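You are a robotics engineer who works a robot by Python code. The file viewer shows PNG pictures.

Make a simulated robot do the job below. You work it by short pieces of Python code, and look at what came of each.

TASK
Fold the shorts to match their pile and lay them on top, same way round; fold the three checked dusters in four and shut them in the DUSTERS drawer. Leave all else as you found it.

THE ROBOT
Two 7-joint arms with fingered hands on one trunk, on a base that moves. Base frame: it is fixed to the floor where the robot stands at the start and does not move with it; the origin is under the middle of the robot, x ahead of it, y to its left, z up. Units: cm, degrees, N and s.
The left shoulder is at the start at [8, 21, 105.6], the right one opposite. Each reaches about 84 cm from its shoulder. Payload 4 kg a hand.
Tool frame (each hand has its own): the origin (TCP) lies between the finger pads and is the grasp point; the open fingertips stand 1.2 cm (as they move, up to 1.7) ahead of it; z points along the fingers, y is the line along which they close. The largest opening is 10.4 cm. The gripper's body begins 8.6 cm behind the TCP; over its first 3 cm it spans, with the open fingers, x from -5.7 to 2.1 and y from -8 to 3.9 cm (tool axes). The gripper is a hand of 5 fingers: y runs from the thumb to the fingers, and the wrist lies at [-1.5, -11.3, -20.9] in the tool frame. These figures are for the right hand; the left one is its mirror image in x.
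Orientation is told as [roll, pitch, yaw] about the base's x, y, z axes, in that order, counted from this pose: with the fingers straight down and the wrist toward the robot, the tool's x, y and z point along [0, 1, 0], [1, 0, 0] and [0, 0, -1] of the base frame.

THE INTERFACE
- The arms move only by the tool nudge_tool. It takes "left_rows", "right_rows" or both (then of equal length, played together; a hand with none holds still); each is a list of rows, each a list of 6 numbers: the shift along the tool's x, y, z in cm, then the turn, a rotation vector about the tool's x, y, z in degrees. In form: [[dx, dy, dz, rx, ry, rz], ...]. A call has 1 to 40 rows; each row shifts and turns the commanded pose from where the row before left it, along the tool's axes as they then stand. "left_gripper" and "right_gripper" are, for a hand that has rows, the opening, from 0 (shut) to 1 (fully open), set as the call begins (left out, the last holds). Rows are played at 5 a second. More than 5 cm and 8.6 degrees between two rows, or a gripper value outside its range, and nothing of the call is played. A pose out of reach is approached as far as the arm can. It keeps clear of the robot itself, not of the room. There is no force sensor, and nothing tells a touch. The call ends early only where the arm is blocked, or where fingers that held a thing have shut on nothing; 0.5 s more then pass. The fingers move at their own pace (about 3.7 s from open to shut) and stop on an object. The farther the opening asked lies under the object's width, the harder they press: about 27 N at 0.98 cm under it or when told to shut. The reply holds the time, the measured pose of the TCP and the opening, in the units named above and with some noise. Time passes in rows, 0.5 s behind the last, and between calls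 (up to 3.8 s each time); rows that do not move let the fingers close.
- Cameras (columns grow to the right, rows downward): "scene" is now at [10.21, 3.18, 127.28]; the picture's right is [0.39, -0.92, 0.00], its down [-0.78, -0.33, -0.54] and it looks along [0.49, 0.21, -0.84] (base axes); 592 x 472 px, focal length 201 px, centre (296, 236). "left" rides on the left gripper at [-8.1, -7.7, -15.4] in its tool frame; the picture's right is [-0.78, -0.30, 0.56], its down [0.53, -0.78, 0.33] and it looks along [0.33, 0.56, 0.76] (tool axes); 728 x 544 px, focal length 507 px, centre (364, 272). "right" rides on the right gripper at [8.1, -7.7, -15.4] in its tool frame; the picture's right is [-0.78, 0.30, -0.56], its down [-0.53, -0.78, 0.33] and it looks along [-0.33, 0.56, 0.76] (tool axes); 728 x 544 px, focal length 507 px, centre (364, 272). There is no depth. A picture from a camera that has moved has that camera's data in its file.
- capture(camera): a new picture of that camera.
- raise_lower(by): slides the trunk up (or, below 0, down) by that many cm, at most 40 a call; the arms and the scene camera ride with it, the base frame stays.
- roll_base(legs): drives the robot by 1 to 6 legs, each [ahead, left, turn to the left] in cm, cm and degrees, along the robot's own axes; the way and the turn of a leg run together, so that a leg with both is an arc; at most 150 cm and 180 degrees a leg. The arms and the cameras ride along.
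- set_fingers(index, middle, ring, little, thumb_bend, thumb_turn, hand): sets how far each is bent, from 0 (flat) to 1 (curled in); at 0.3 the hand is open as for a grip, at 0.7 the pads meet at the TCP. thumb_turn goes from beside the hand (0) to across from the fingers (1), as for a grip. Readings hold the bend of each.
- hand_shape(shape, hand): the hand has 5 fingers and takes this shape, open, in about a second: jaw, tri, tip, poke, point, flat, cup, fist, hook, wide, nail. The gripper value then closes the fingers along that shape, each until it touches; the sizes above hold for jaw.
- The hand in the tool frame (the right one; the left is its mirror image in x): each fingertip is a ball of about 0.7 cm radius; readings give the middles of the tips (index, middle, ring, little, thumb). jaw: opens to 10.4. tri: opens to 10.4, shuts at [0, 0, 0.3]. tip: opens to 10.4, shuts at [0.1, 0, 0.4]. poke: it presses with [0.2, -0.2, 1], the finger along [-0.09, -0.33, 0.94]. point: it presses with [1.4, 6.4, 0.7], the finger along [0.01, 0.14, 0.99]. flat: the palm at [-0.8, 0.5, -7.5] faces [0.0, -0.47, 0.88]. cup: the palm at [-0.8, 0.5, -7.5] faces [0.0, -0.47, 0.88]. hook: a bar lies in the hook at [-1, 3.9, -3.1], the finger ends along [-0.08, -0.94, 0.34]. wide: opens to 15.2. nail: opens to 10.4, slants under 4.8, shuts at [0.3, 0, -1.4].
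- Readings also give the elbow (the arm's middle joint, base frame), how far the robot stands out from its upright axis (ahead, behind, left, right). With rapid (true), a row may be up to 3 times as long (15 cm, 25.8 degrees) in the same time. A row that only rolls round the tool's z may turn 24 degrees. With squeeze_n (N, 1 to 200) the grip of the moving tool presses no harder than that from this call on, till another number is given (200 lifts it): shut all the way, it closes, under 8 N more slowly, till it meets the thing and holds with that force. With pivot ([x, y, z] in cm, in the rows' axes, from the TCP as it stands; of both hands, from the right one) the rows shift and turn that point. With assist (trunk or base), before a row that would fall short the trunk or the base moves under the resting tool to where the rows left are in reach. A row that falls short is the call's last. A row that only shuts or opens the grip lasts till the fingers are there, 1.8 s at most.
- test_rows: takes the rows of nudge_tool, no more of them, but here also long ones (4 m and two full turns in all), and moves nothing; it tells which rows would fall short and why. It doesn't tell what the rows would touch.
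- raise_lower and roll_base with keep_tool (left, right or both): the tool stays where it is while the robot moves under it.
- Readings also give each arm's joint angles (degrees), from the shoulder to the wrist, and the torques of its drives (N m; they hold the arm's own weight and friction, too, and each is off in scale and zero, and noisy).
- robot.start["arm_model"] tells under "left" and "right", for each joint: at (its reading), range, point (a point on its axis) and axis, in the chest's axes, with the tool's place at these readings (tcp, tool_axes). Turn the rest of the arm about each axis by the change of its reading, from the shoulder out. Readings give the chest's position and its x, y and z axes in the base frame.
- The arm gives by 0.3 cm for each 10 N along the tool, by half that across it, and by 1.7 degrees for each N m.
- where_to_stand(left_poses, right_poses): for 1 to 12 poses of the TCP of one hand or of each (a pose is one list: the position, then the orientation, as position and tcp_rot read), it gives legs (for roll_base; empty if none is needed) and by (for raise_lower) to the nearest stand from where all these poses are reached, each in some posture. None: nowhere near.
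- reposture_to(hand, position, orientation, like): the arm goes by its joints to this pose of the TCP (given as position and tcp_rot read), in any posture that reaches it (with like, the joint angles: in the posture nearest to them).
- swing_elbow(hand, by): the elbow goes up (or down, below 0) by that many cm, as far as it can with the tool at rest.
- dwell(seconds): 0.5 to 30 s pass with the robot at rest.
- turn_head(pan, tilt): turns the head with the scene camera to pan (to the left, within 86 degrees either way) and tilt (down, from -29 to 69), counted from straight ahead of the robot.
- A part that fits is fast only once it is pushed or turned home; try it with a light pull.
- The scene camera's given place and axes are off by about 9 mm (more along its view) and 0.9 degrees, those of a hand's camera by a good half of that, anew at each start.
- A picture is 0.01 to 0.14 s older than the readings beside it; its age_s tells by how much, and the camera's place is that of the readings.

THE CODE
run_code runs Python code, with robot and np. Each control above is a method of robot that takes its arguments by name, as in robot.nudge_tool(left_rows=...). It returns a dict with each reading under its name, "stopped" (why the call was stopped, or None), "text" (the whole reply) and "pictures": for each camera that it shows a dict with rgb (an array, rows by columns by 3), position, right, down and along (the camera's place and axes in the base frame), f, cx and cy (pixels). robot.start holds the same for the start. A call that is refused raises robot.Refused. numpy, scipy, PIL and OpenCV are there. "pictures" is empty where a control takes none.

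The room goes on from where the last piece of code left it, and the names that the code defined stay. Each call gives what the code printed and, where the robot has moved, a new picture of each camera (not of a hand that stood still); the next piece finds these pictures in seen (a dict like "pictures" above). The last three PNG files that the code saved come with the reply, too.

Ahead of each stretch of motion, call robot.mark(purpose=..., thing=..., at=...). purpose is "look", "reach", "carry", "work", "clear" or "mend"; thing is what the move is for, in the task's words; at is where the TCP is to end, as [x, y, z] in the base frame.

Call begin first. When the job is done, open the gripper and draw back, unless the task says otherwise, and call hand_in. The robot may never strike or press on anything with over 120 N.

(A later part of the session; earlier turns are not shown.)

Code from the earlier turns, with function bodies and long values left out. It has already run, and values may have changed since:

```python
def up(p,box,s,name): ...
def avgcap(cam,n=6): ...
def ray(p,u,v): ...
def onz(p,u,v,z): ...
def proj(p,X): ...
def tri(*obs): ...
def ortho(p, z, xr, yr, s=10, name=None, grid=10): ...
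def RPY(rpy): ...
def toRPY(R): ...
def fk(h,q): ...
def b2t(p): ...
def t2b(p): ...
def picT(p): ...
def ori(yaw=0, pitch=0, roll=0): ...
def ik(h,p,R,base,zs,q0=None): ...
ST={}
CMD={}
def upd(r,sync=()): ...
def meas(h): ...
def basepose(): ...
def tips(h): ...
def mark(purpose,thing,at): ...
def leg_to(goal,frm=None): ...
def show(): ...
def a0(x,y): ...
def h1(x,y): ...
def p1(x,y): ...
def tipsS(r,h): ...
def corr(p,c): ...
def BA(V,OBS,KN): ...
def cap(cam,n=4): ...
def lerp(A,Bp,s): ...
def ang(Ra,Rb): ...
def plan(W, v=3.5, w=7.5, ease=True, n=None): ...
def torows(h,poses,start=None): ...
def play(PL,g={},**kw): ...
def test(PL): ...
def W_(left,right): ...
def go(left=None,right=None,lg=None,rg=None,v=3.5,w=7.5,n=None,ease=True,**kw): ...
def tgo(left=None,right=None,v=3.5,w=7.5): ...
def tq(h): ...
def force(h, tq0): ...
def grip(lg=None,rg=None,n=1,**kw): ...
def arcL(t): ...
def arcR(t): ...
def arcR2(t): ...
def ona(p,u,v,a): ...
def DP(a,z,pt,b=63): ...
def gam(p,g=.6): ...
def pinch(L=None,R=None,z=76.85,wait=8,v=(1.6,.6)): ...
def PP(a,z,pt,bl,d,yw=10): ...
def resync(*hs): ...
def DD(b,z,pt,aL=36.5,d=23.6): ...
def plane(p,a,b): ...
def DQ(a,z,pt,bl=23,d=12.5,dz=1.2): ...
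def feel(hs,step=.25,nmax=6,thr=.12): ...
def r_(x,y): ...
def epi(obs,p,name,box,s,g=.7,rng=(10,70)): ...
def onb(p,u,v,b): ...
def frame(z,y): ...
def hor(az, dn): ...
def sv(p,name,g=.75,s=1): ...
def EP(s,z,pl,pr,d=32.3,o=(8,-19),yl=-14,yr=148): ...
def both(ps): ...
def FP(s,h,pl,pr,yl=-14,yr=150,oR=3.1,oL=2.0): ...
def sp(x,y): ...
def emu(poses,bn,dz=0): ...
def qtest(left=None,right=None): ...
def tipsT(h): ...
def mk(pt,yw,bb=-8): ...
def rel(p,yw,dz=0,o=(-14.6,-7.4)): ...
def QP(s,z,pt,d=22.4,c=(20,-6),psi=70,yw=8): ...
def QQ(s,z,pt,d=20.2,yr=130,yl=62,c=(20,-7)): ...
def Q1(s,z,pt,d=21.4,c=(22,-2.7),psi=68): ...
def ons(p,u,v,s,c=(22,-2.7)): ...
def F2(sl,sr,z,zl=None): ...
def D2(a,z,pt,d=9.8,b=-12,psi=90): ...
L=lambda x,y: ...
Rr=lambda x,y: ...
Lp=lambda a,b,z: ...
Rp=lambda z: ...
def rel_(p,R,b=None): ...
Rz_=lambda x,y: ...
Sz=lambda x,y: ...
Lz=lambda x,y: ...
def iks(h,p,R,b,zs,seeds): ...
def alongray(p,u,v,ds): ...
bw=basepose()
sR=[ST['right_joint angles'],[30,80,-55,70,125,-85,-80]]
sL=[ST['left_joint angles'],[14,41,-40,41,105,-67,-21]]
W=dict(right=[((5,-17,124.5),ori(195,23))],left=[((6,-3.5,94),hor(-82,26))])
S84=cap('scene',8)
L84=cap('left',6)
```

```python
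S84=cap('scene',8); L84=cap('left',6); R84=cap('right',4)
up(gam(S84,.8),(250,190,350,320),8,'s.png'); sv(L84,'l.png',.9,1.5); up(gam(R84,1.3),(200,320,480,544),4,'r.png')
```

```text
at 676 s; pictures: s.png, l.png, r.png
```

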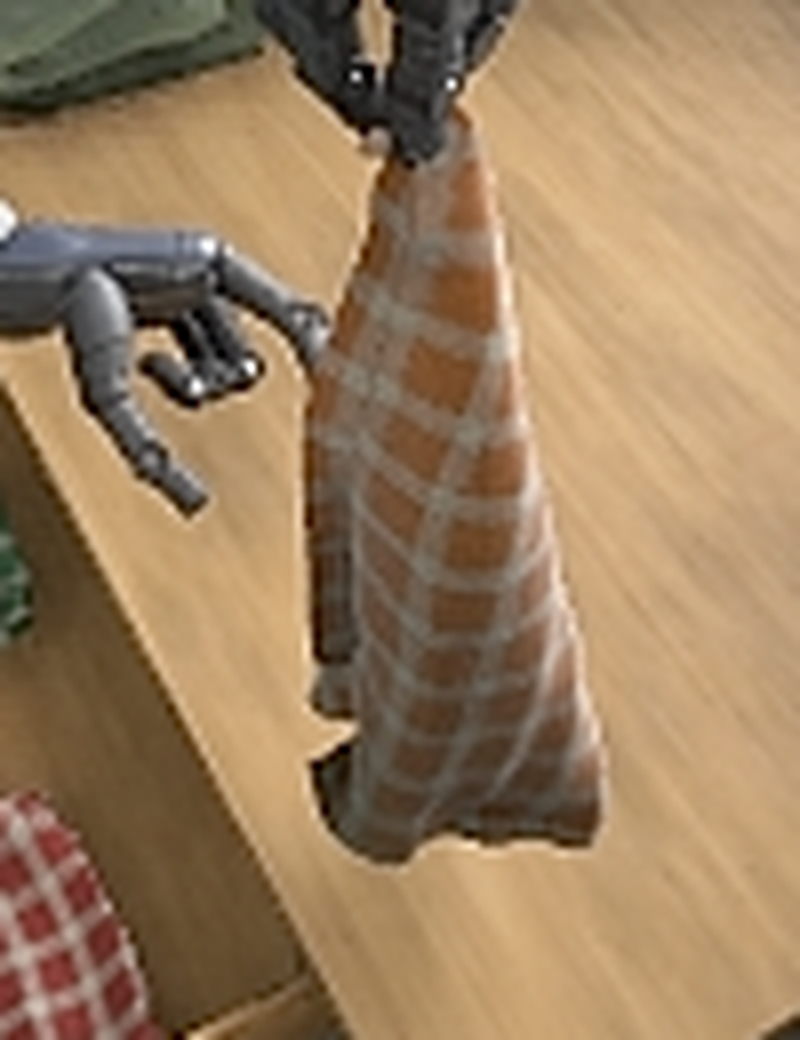

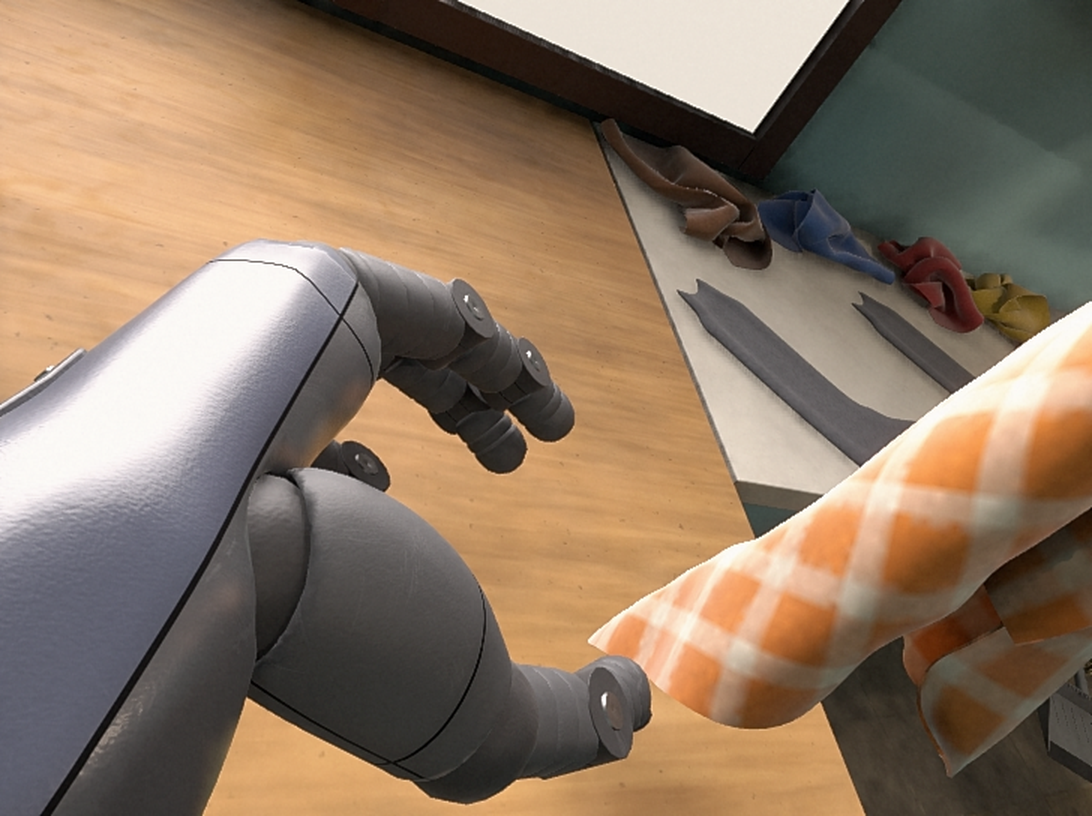

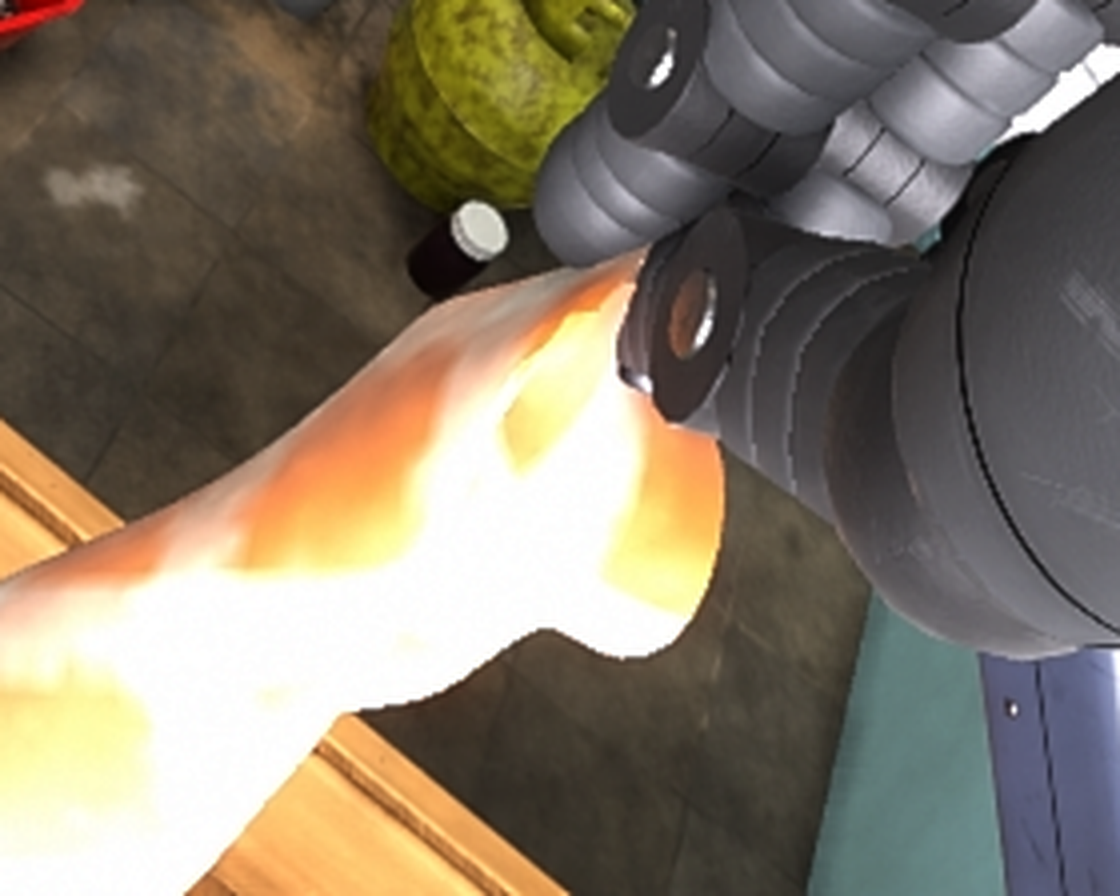

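```python
top=meas('right')[0]; print(ST['right_fingertips'])
up(gam(L84,.7),(570,330,728,544),5.5,'l.png')
epi([(L84,678.7,428.7),(L84,633.3,516.7),(L84,392,428),(L84,604,440)],S84,'s.png',(275,245,335,305),18,g=.7)
print('K1'); 
for nm,(u,v) in dict(K1=(678.7,428.7),K2=(633.3,516.7)).items():
    o,d=ray(L84,u,v)
    for s in range(22,36,2): P=o+s*d; print(nm,s,P,round(np.linalg.norm(P-top),1),np.round((proj(S84,P)-[275,245])*18))
```

```text
[[0.66, -0.05, 0.31], [-1.09, 0.0, 0.45], [-2.79, 0.08, 0.03], [-4.2, 0.17, -1.24], [-0.38, -0.52, 0.25]]
K1
K1 22 [  1.81 -13.35  97.86] 27.0 [162. 385.]
K1 24 [  2.25 -15.08  96.97] 27.7 [237. 479.]
K1 26 [  2.7  -16.81  96.07] 28.5 [314. 574.]
K1 28 [  3.14 -18.54  95.17] 29.4 [390. 670.]
K1 30 [  3.59 -20.27  94.28] 30.4 [467. 765.]
K1 32 [  4.03 -22.    93.38] 31.5 [544. 861.]
K1 34 [  4.48 -23.73  92.48] 32.7 [621. 958.]
K2 22 [ -0.32 -12.25  95.31] 30.0 [ 30. 466.]
K2 24 [ -0.07 -13.88  94.18] 30.9 [ 92. 565.]
K2 26 [  0.18 -15.51  93.05] 31.8 [153. 664.]
K2 28 [  0.43 -17.14  91.92] 32.9 [214. 762.]
K2 30 [  0.69 -18.77  90.79] 34.0 [275. 860.]
K2 32 [  0.94 -20.4   89.66] 35.2 [336. 958.]
K2 34 [  1.19 -22.03  88.53] 36.5 [ 397. 1055.]
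at 676 s; pictures: l.png, s.png
```

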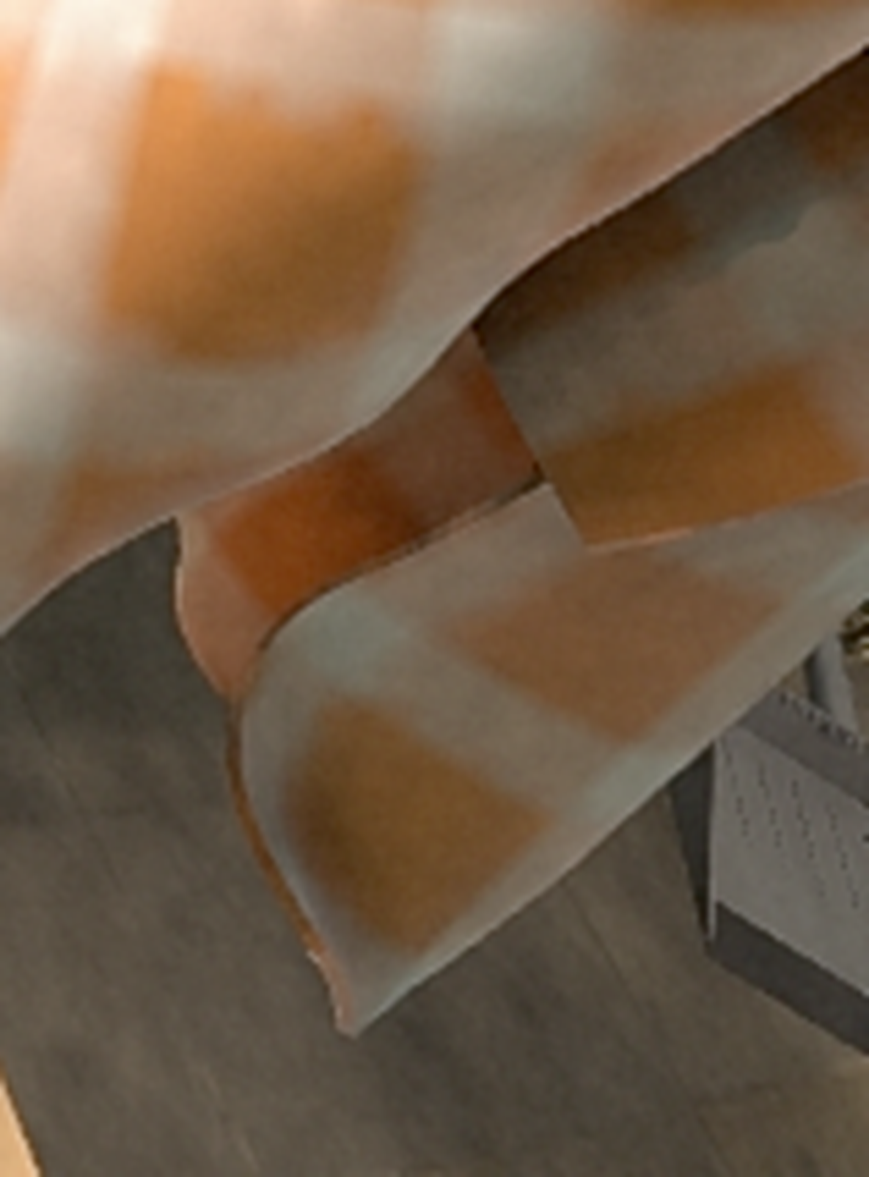

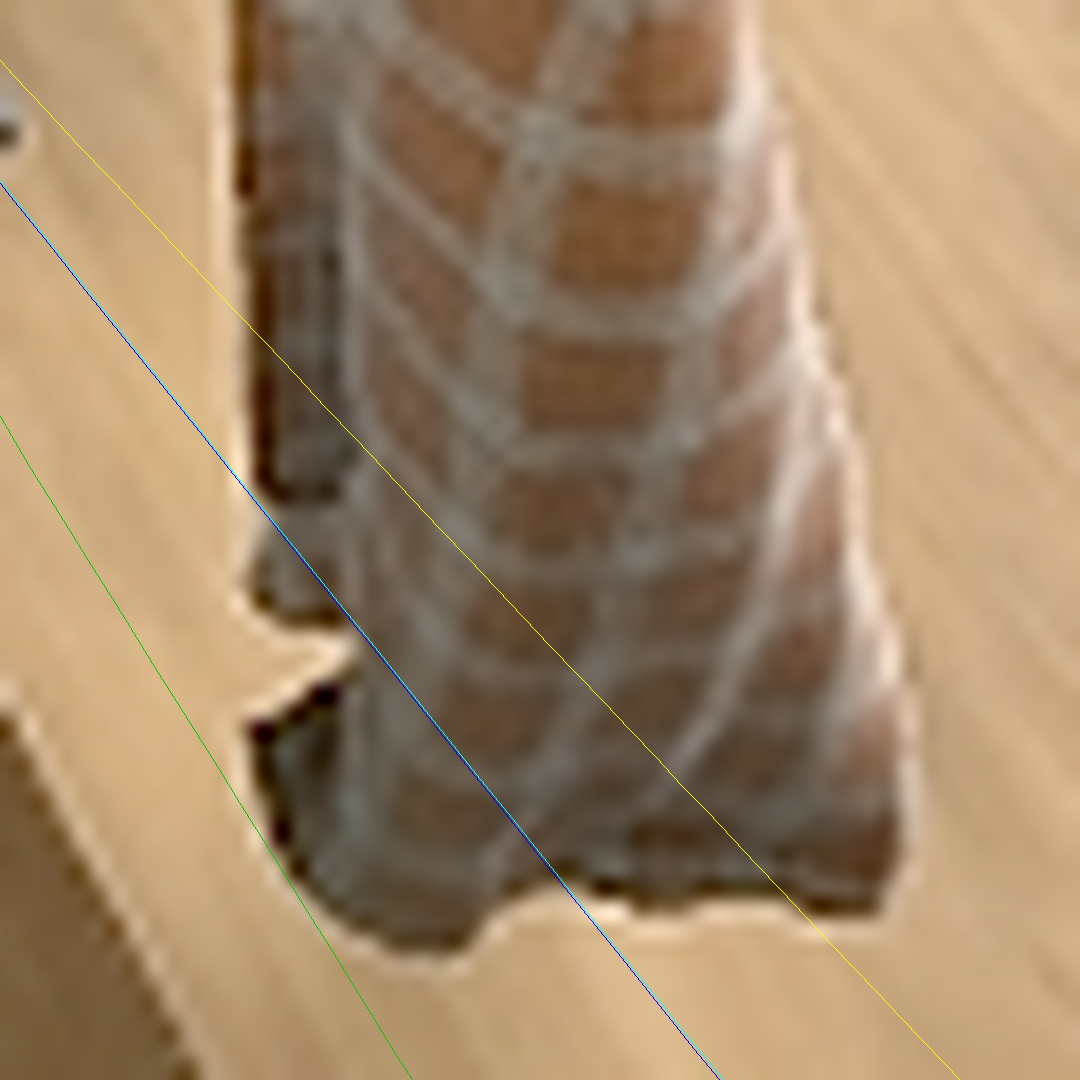

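```python
W=dict(right=[((12,-14,124.5),ori(145,25))],left=[((1.5,-6,93),hor(-47,22))])
print(qtest(**W))
mark('reach','orange checked duster',(1.5,-6,93))
go(**W,v=1.2,w=4); show()
```

```text
every row is in reach
t 679.4 base [-14.92 -51.08  59.9 ] chest z 127.3
left [ 1.54 -6.08 93.05] z [ 0.63 -0.68 -0.37] y [ 0.73  0.68 -0.  ] w 5.45 err [ 0.04 -0.08  0.05] q [  60.   62. -116.   75.  -14.   37.  140.] elb [-44.19 -11.46 113.8 ]
right [ 11.97 -14.06 124.48] z [-0.35  0.24 -0.91] y [-0.74  0.52  0.42] w 0.0 err [-0.03 -0.06 -0.02] q [ 37.  74. -46.  91. 109. -82. -32.] elb [ 33.84 -45.09 118.  ]
at 680 s; pictures: scene, right, left
```

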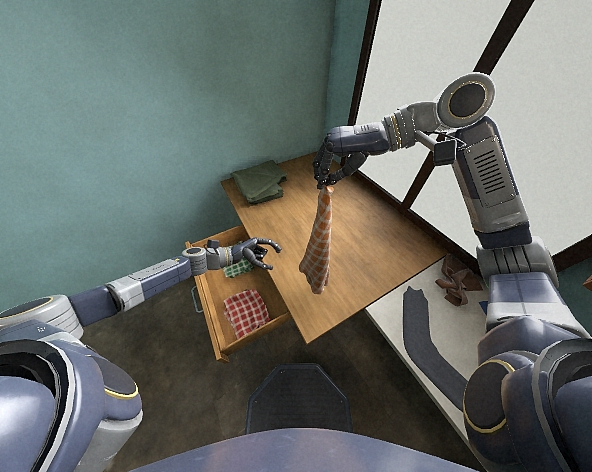

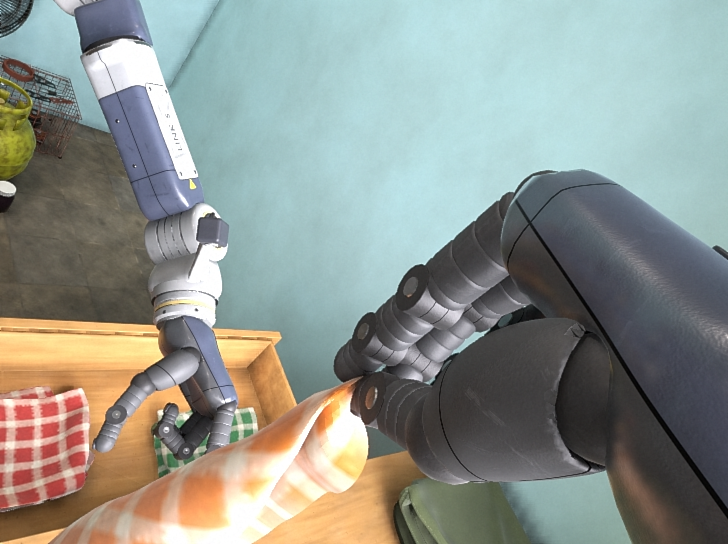

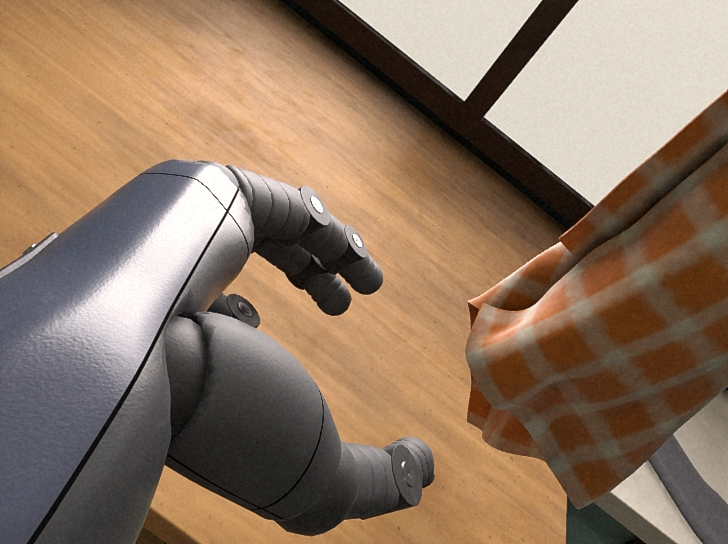

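```python
print(ST['right_fingertips'])
```

```text
[[0.77, 0.21, 0.35], [-1.07, -0.09, 0.41], [-2.79, 0.08, 0.03], [-4.2, 0.17, -1.24], [-0.26, -0.55, 0.21]]
at 680 s; pictures: none, as the robot has not moved
```

```python
S85=cap('scene',8); L85=cap('left',6)
up(gam(S85,.8),(260,190,360,320),8,'s.png'); sv(L85,'l.png',.8,1.5)
```

```text
at 681 s; pictures: s.png, l.png
```

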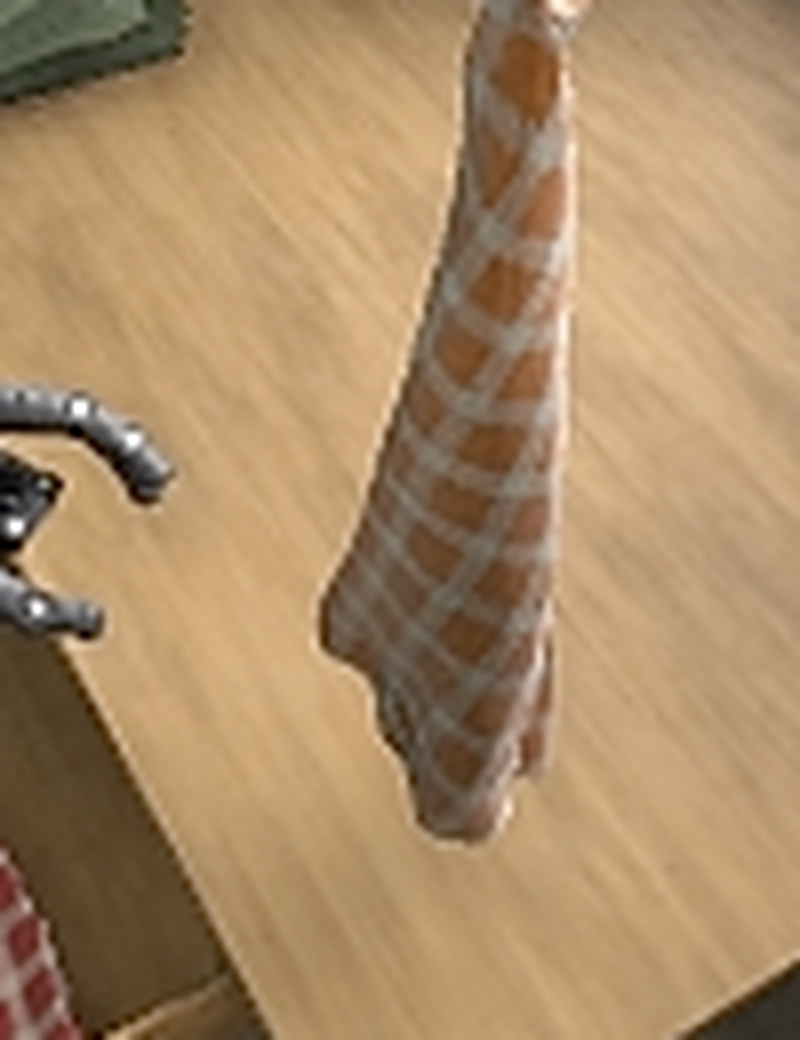

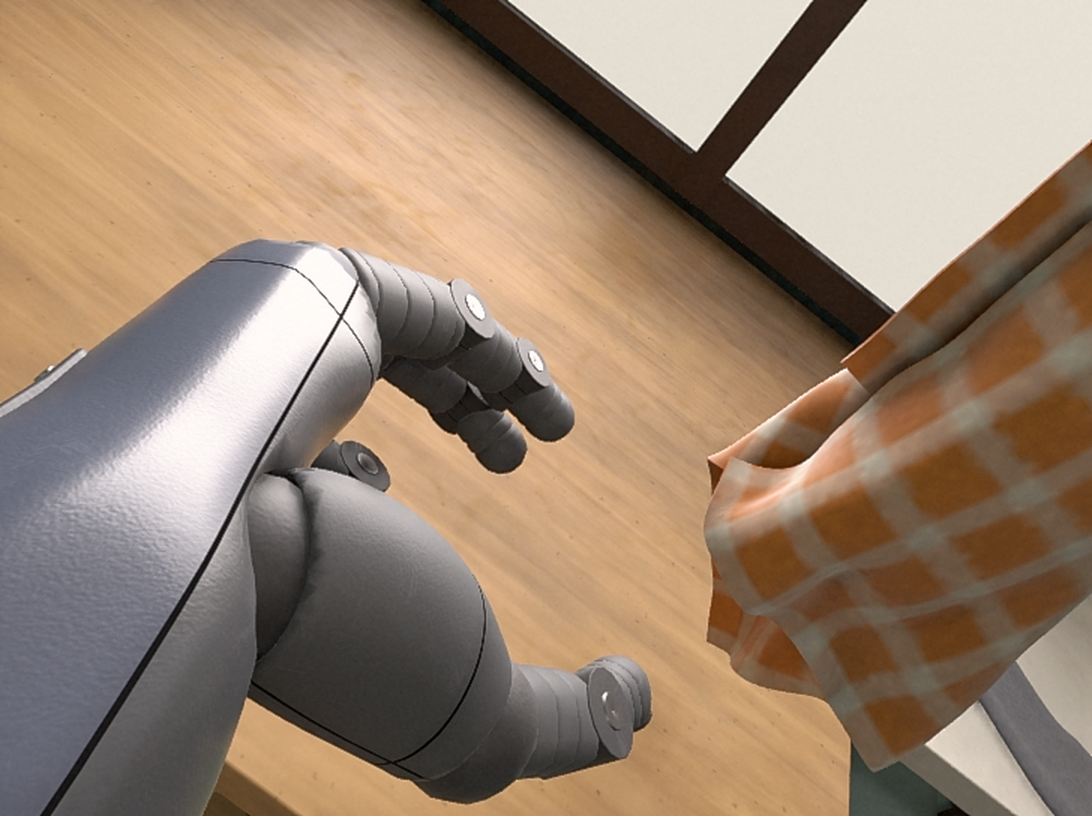

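```python
top=meas('right')[0]
up(gam(L85,.7),(440,200,640,440),5,'l.png')
obs=[(L85,486.7,305.3),(L85,470,356.7),(L85,561,241),(L85,581.5,512),(L85,487,363)]
epi(obs[:4],S85,'s.png',(290,245,340,300),18,g=.7)
for nm,ob in zip(['K2','roll','K1','cusp'],obs):
    o,d=ray(*ob)
    for s in range(22,34,2): P=o+s*d; print(nm,s,P,round(np.linalg.norm(P-top),1),np.round((proj(S85,P)-[290,245])*18))
```

```text
K2 22 [ 6.22 -9.07 95.14] 30.3 [  5. 172.]
K2 24 [ 7.87 -9.62 94.14] 30.9 [ 99. 186.]
K2 26 [  9.51 -10.17  93.14] 31.7 [191. 199.]
K2 28 [ 11.15 -10.72  92.14] 32.5 [279. 212.]
K2 30 [ 12.79 -11.28  91.14] 33.5 [366. 225.]
K2 32 [ 14.43 -11.83  90.14] 34.5 [449. 237.]
roll 22 [ 4.84 -9.8  93.5 ] 32.1 [-39. 283.]
roll 24 [  6.35 -10.42  92.35] 32.8 [ 51. 305.]
roll 26 [  7.87 -11.04  91.2 ] 33.7 [139. 326.]
roll 28 [  9.38 -11.66  90.05] 34.6 [224. 346.]
roll 30 [ 10.9  -12.28  88.9 ] 35.6 [306. 366.]
roll 32 [ 12.42 -12.9   87.76] 36.7 [386. 385.]
K1 22 [ 7.79 -9.61 98.72] 26.5 [92. 44.]
K1 24 [  9.57 -10.22  98.05] 26.8 [197.  48.]
K1 26 [ 11.36 -10.82  97.37] 27.3 [300.  52.]
K1 28 [ 13.14 -11.42  96.7 ] 27.9 [400.  56.]
K1 30 [ 14.93 -12.02  96.03] 28.7 [498.  60.]
K1 32 [ 16.71 -12.63  95.36] 29.5 [594.  64.]
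cusp 22 [  1.21 -15.62  93.71] 32.6 [-63. 621.]
cusp 24 [  2.4  -16.77  92.58] 33.4 [ 32. 671.]
cusp 26 [  3.58 -17.91  91.45] 34.3 [126. 721.]
cusp 28 [  4.77 -19.06  90.32] 35.3 [217. 769.]
cusp 30 [  5.96 -20.21  89.19] 36.3 [307. 817.]
cusp 32 [  7.14 -21.36  88.07] 37.5 [395. 864.]
at 681 s; pictures: l.png, s.png
```

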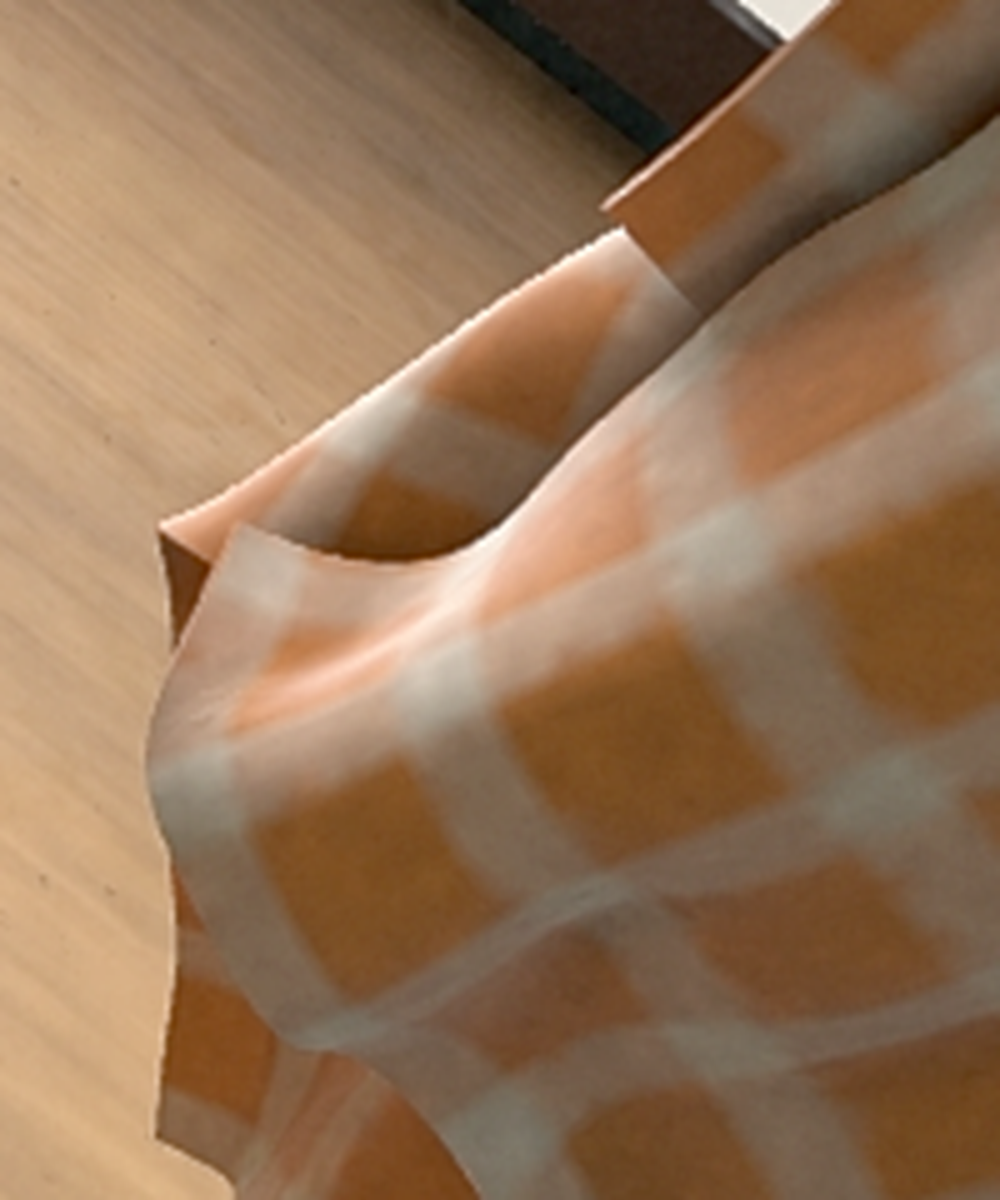

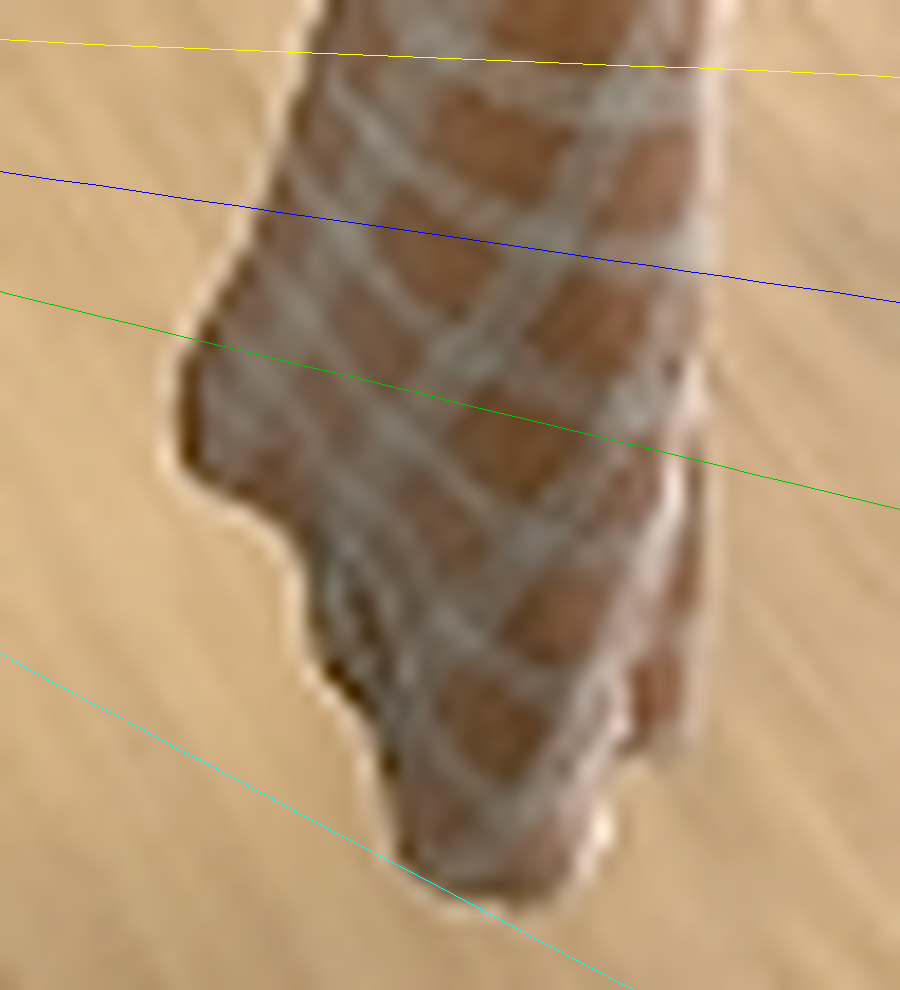

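```python
W=dict(right=[((8,-15,124.5),ori(182,24))],left=[((3.2,-6.5,93.5),hor(-72,18))])
print(qtest(**W))
go(**W,v=1.0,w=3,lg=.32); show(); print(ST['right_fingertips'])
```

```text
every row is in reach
t 684.6 base [-14.92 -51.08  59.9 ] chest z 127.28
left [ 3.29 -6.61 93.49] z [ 0.29 -0.9  -0.31] y [0.95 0.31 0.  ] w 3.35 err [ 0.09 -0.11 -0.01] q [  36.   63. -110.   46.  -12.   71.  139.] elb [-33.94  -6.99 114.5 ]
right [  7.99 -15.08 124.47] z [-0.41 -0.02 -0.91] y [-0.91 -0.03  0.41] w 0.0 err [-0.01 -0.08 -0.03] q [  19.   80.  -45.   68.  123. -105.  -57.] elb [ 30.08 -36.86 120.69]
[[0.59, 0.11, 0.37], [-1.09, 0.05, 0.3], [-2.79, 0.08, 0.03], [-4.2, 0.17, -1.24], [-0.5, -0.47, 0.22]]
at 685 s; pictures: scene, right, left
```

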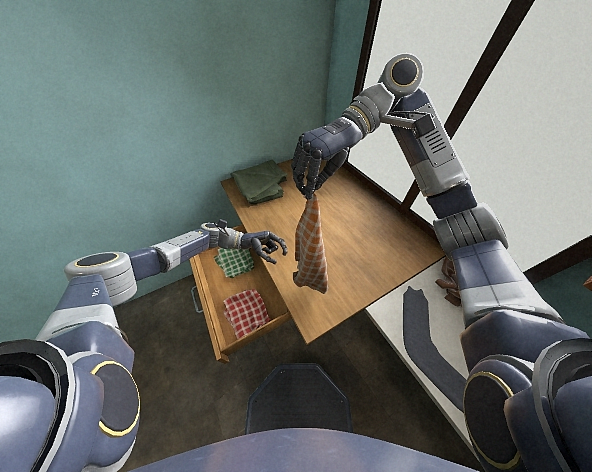

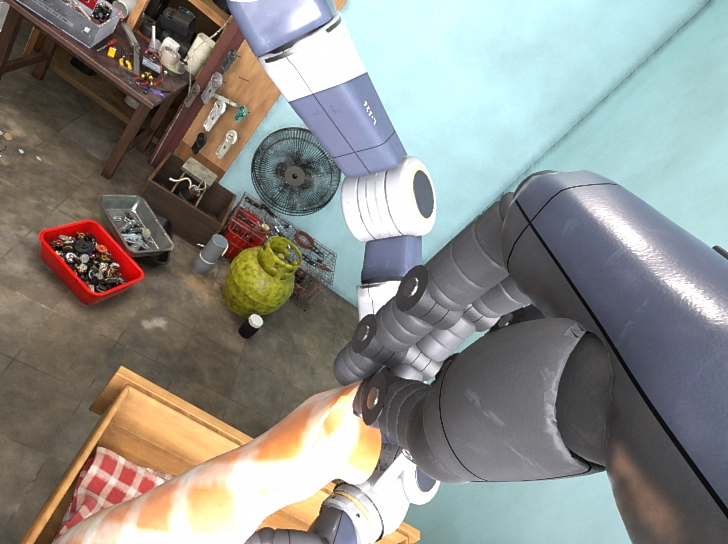

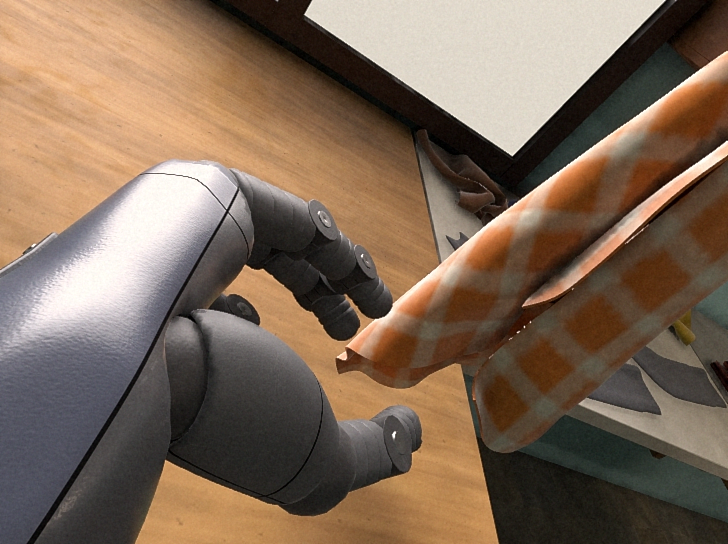

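```python
r=robot.capture(camera='scene'); upd(r); print(ST['t'])
```

```text
684.6
at 685 s; pictures: none, as the robot has not moved
```

```python
S86=cap('scene',8); L86=cap('left',6); print(ST['right_fingertips'])
up(gam(S86,.8),(255,190,355,320),8,'s.png'); sv(L86,'l.png',.8,1.5)
```

```text
[[0.59, 0.11, 0.37], [-1.09, 0.05, 0.3], [-2.79, 0.08, 0.03], [-4.2, 0.17, -1.24], [-0.5, -0.47, 0.22]]
at 685 s; pictures: s.png, l.png
```

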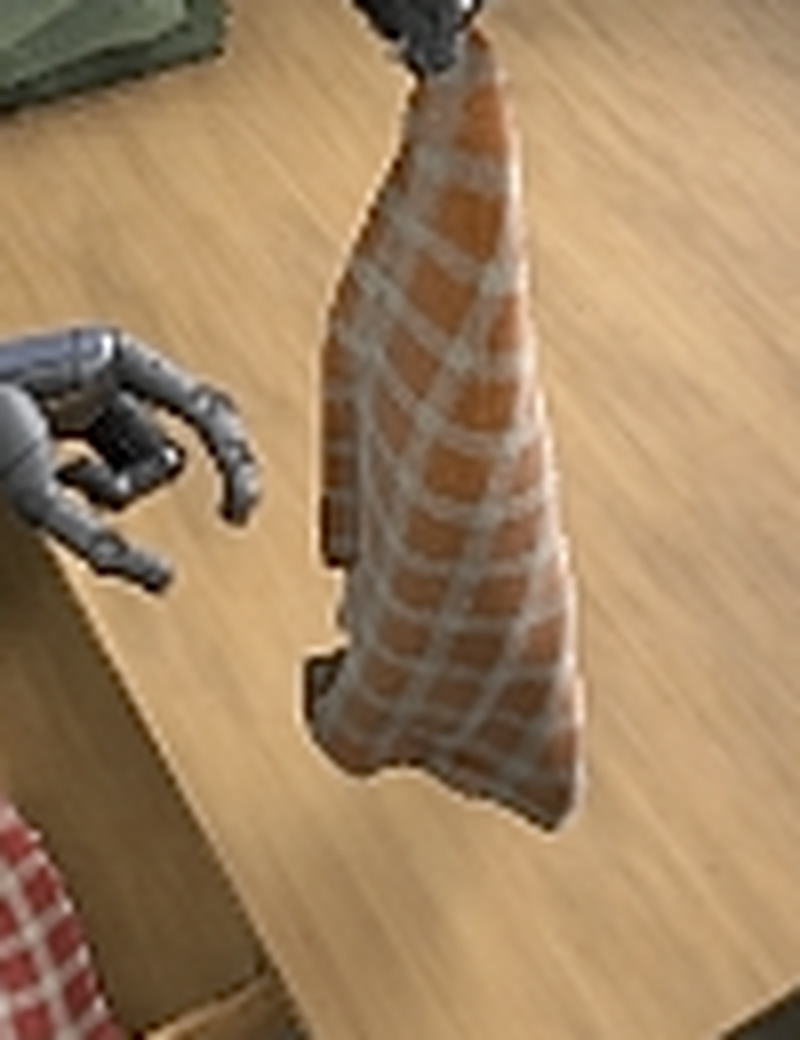

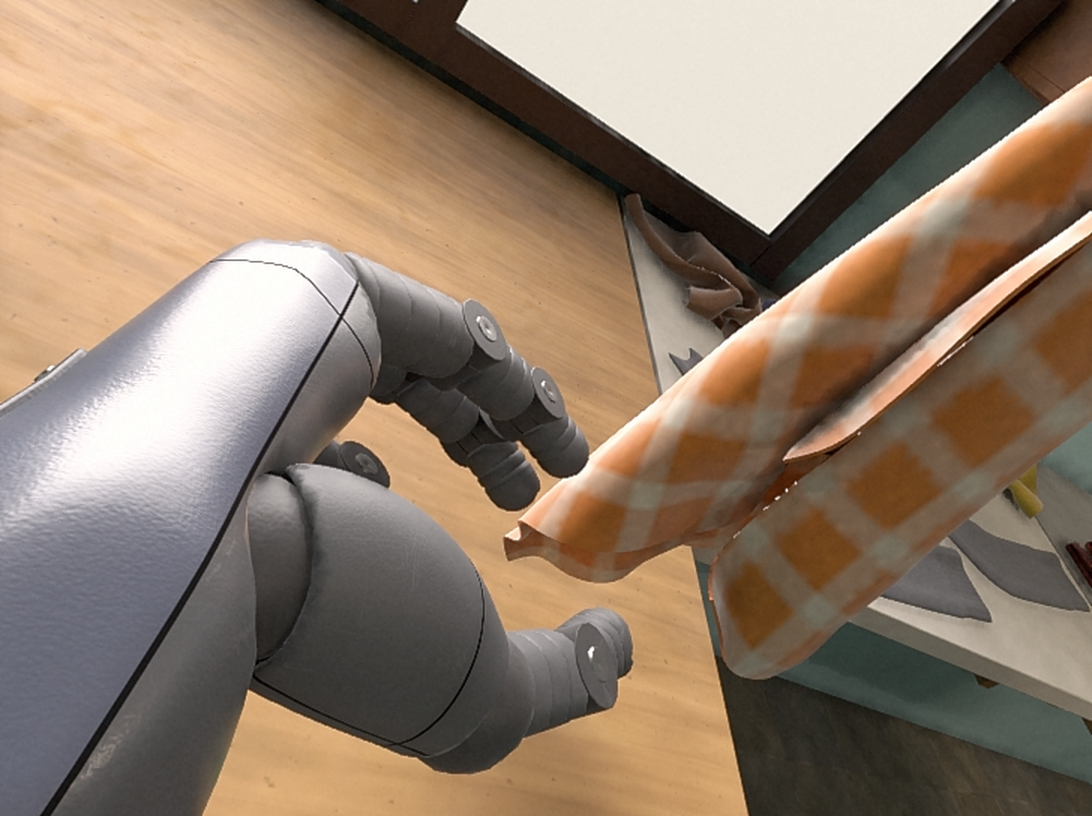

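```python
top=meas('right')[0]
up(gam(L86,.7),(420,240,640,470),5.5,'l.png')
Sq=lambda x,y:(S86,255+x/8,190+y/8)
pts=[Sq(305,658),Sq(350,650),Sq(305,715),Sq(350,775),Sq(323,565),Sq(555,828)]
epi(pts[:4],L86,'l2.png',(420,240,640,470),5.5,g=.7,rng=(50,80))
epi([(L86,474,398),(L86,500,452),(L86,522,308),(L86,474,378)],S86,'s.png',(280,245,335,300),18,g=.7)
```

```text
at 685 s; pictures: l.png, l2.png, s.png
```

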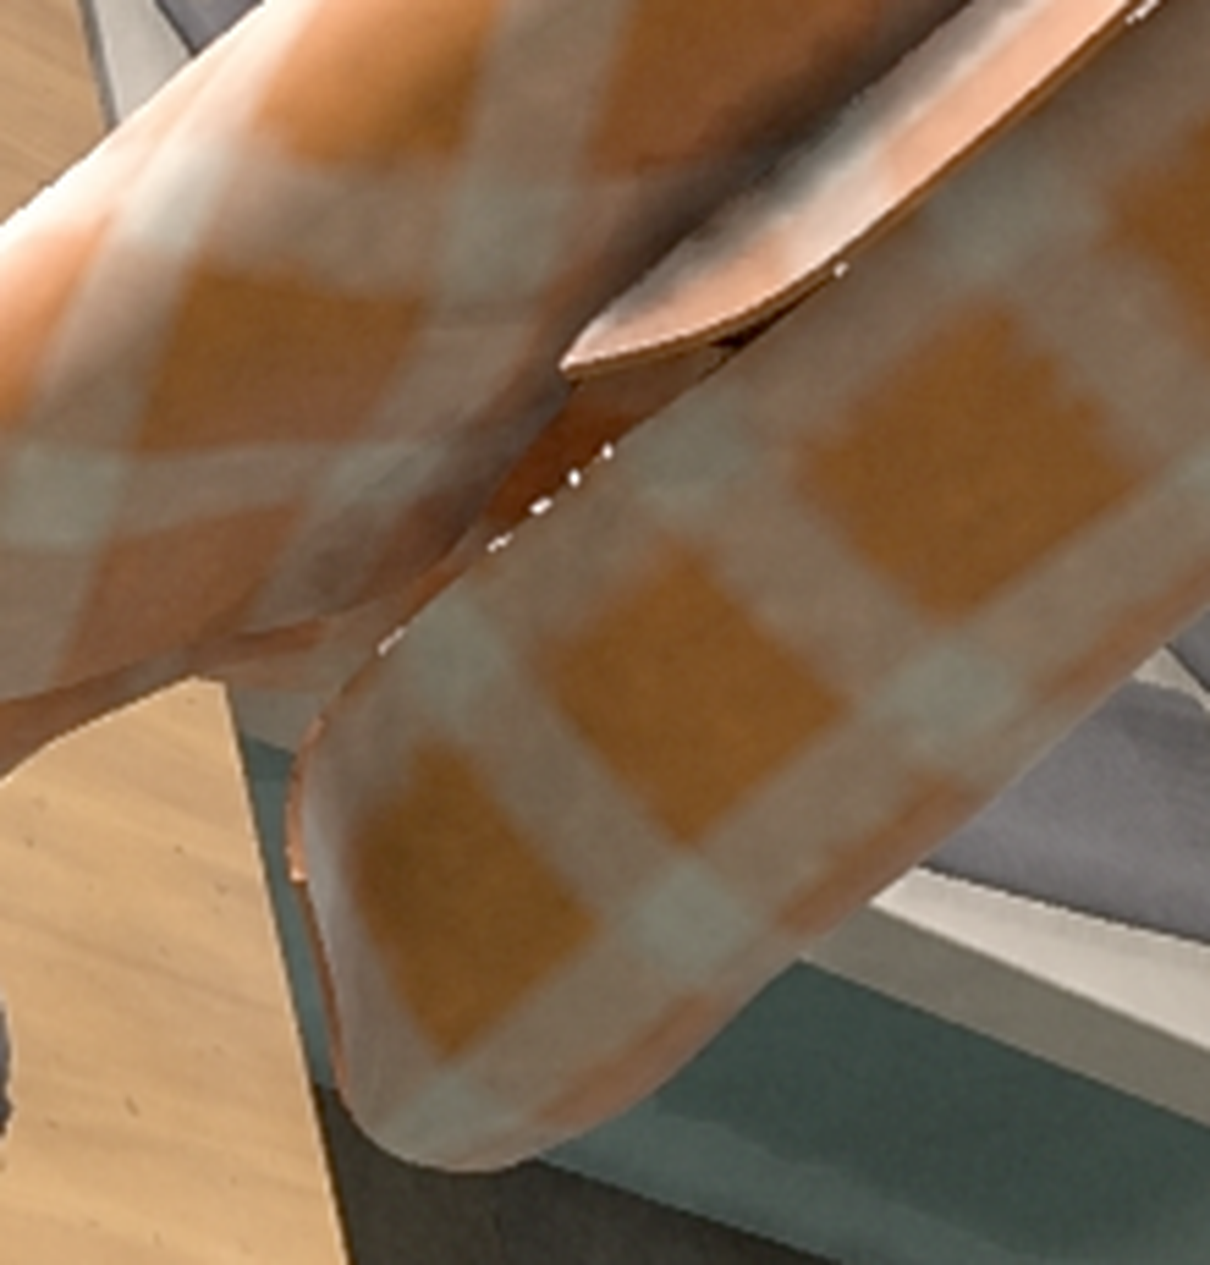

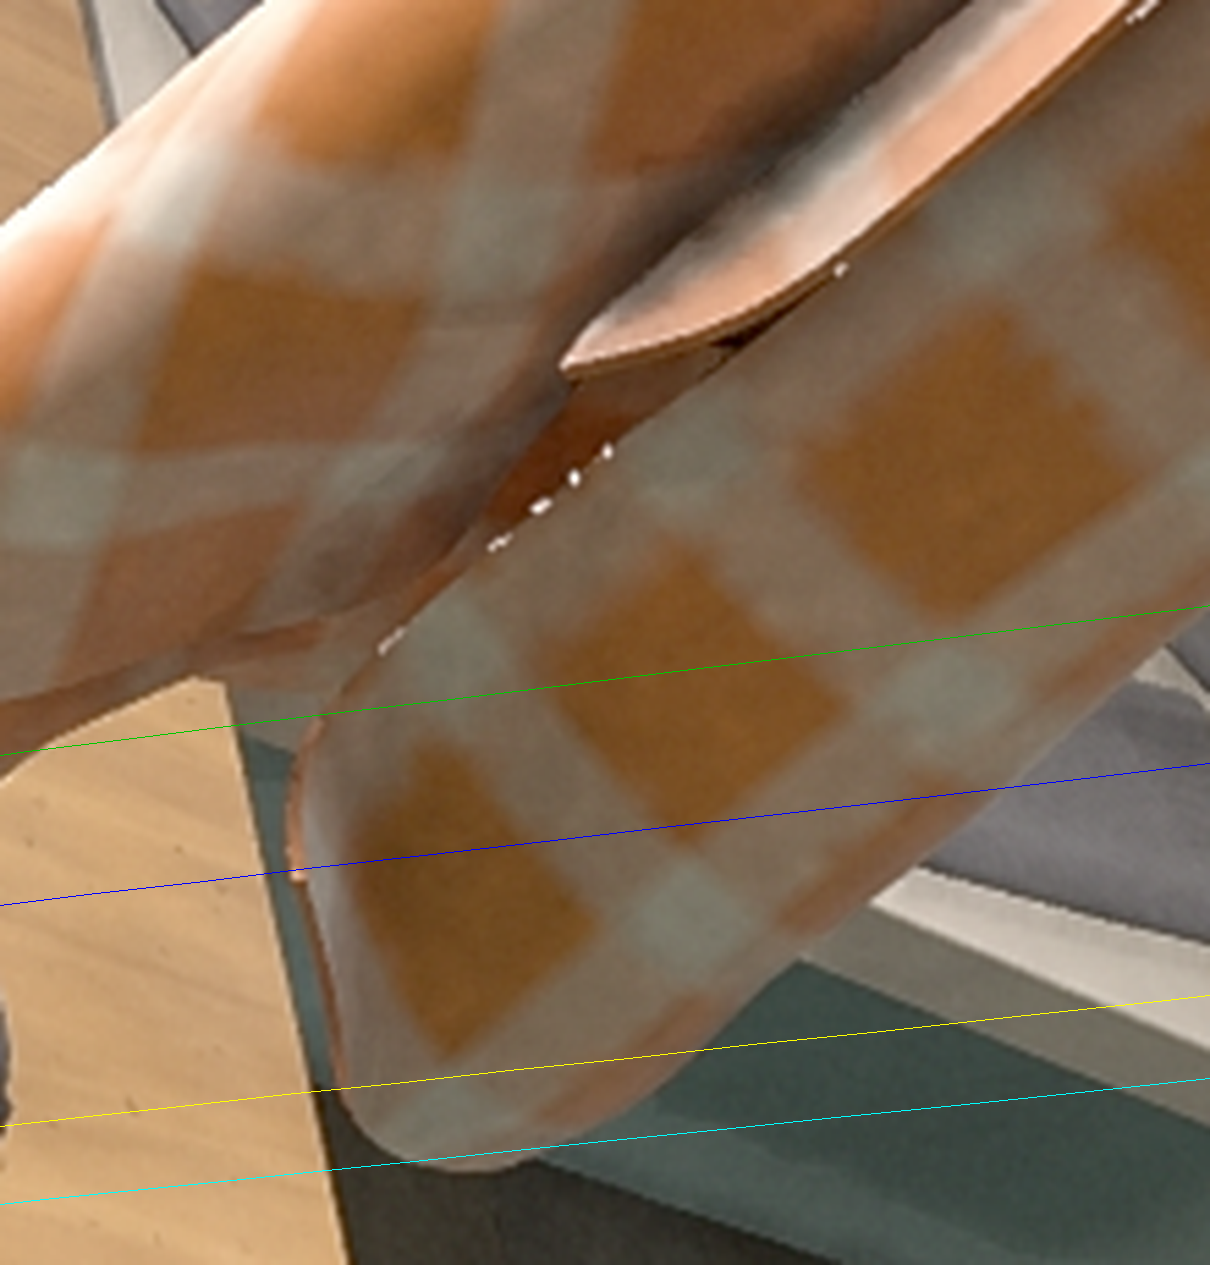

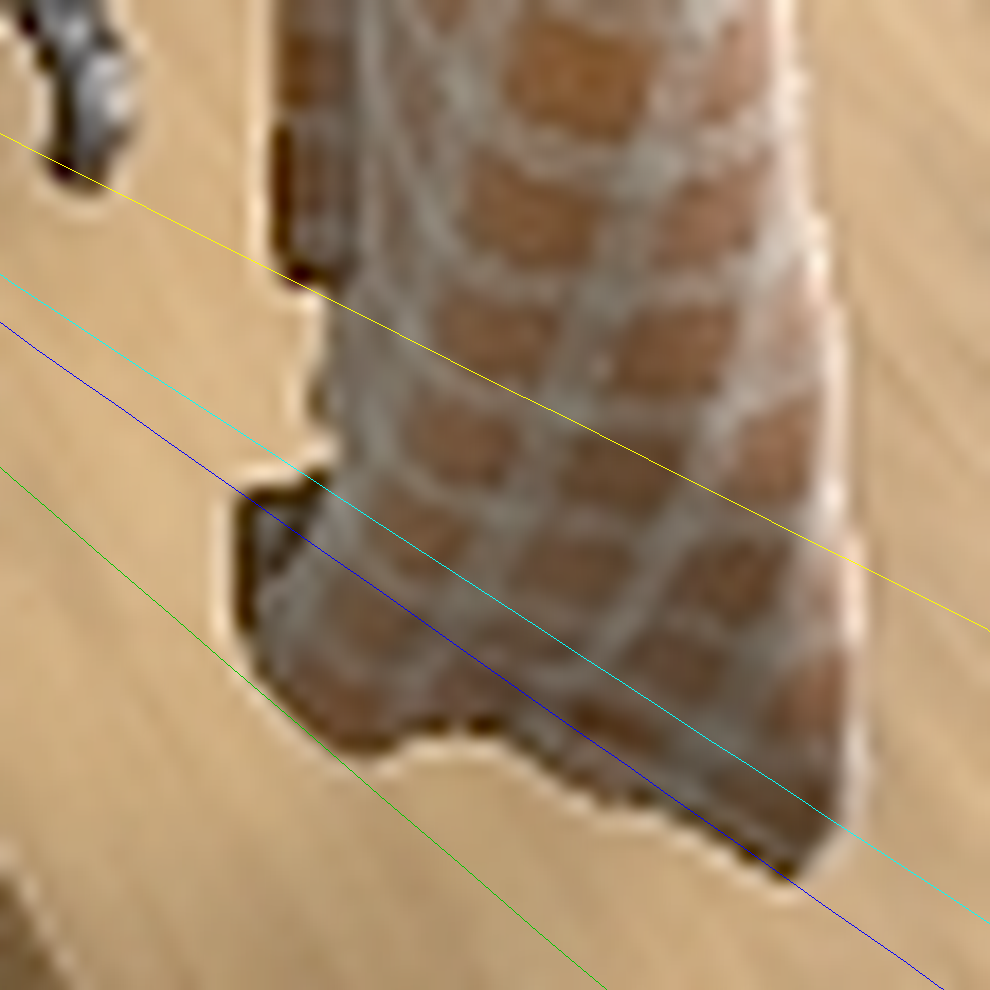

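```python
Lq=lambda x,y:(L86,420+x/5.5,240+y/5.5)
K2=tri(Lq(297,878),Sq(305,658)); print('K2',K2,np.linalg.norm(K2[0]-top))
print('E1',tri(Lq(322,716),Sq(350,650)))
print('bot1',tri(Lq(342,1088),Sq(305,715)))
print('bot2',tri(Lq(460,1168),Sq(335,765)))
print('K1',tri(Lq(565,368),Sq(325,565)))
print('cross',tri(Lq(690,915),Sq(362,705)))
print('cam',L86['position'])
for s in(20,22,24,26,28):
    o,d=ray(*Lq(330,610)); print(o+s*d, np.round((proj(S86,o+s*d)-[280,245])*18))
```

```text
K2 (array([  4.59, -13.66,  92.01]), [0.03, 0.03]) 32.66964436389759
E1 (array([  6.34, -14.32,  92.15]), [0.01, 0.01])
bot1 (array([  3.69, -15.23,  90.64]), [0.0, 0.0])
bot2 (array([  3.81, -17.43,  89.93]), [0.01, 0.01])
K1 (array([  6.22, -12.67,  96.6 ]), [0.07, 0.07])
cross (array([  4.96, -17.26,  93.24]), [0.28, 0.28])
cam [ -7.84   2.63 105.72]
[  3.66 -10.29  95.67] [ 91. 268.]
[  4.81 -11.58  94.67] [185. 324.]
[  5.96 -12.87  93.66] [278. 379.]
[  7.11 -14.16  92.66] [370. 433.]
[  8.26 -15.45  91.66] [460. 486.]
at 685 s; pictures: none, as the robot has not moved
```

```python
zz=np.array([.36,-.85,-.38]); zz/=np.linalg.norm(zz)
yy=np.array([.58,.5,-.62]); RGk=frame(zz,yy-zz*(yy@zz)); print(RGk.T, ang(RGk,CMD['left'][1]))
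PG=np.array([5.35,-14.8,91.6])
W=dict(left=[(PG-3.6*zz,RGk)])
print(qtest(left=[(PG-3.6*zz,RGk),(PG,RGk)]))
print(iks('left',PG,RGk,basepose(),127.3,[ST['left_joint angles']]))
```

```text
[[-0.73 -0.   -0.68]
 [ 0.58  0.52 -0.62]
 [ 0.36 -0.85 -0.38]] 44.41016499844724
every row is in reach
[(np.float64(0.0), [26.0, 91.0, -142.0, 83.0, 14.0, 27.0, 169.0], 3, [-28.0, -4.0, 129.0])]
at 685 s; pictures: scene
```

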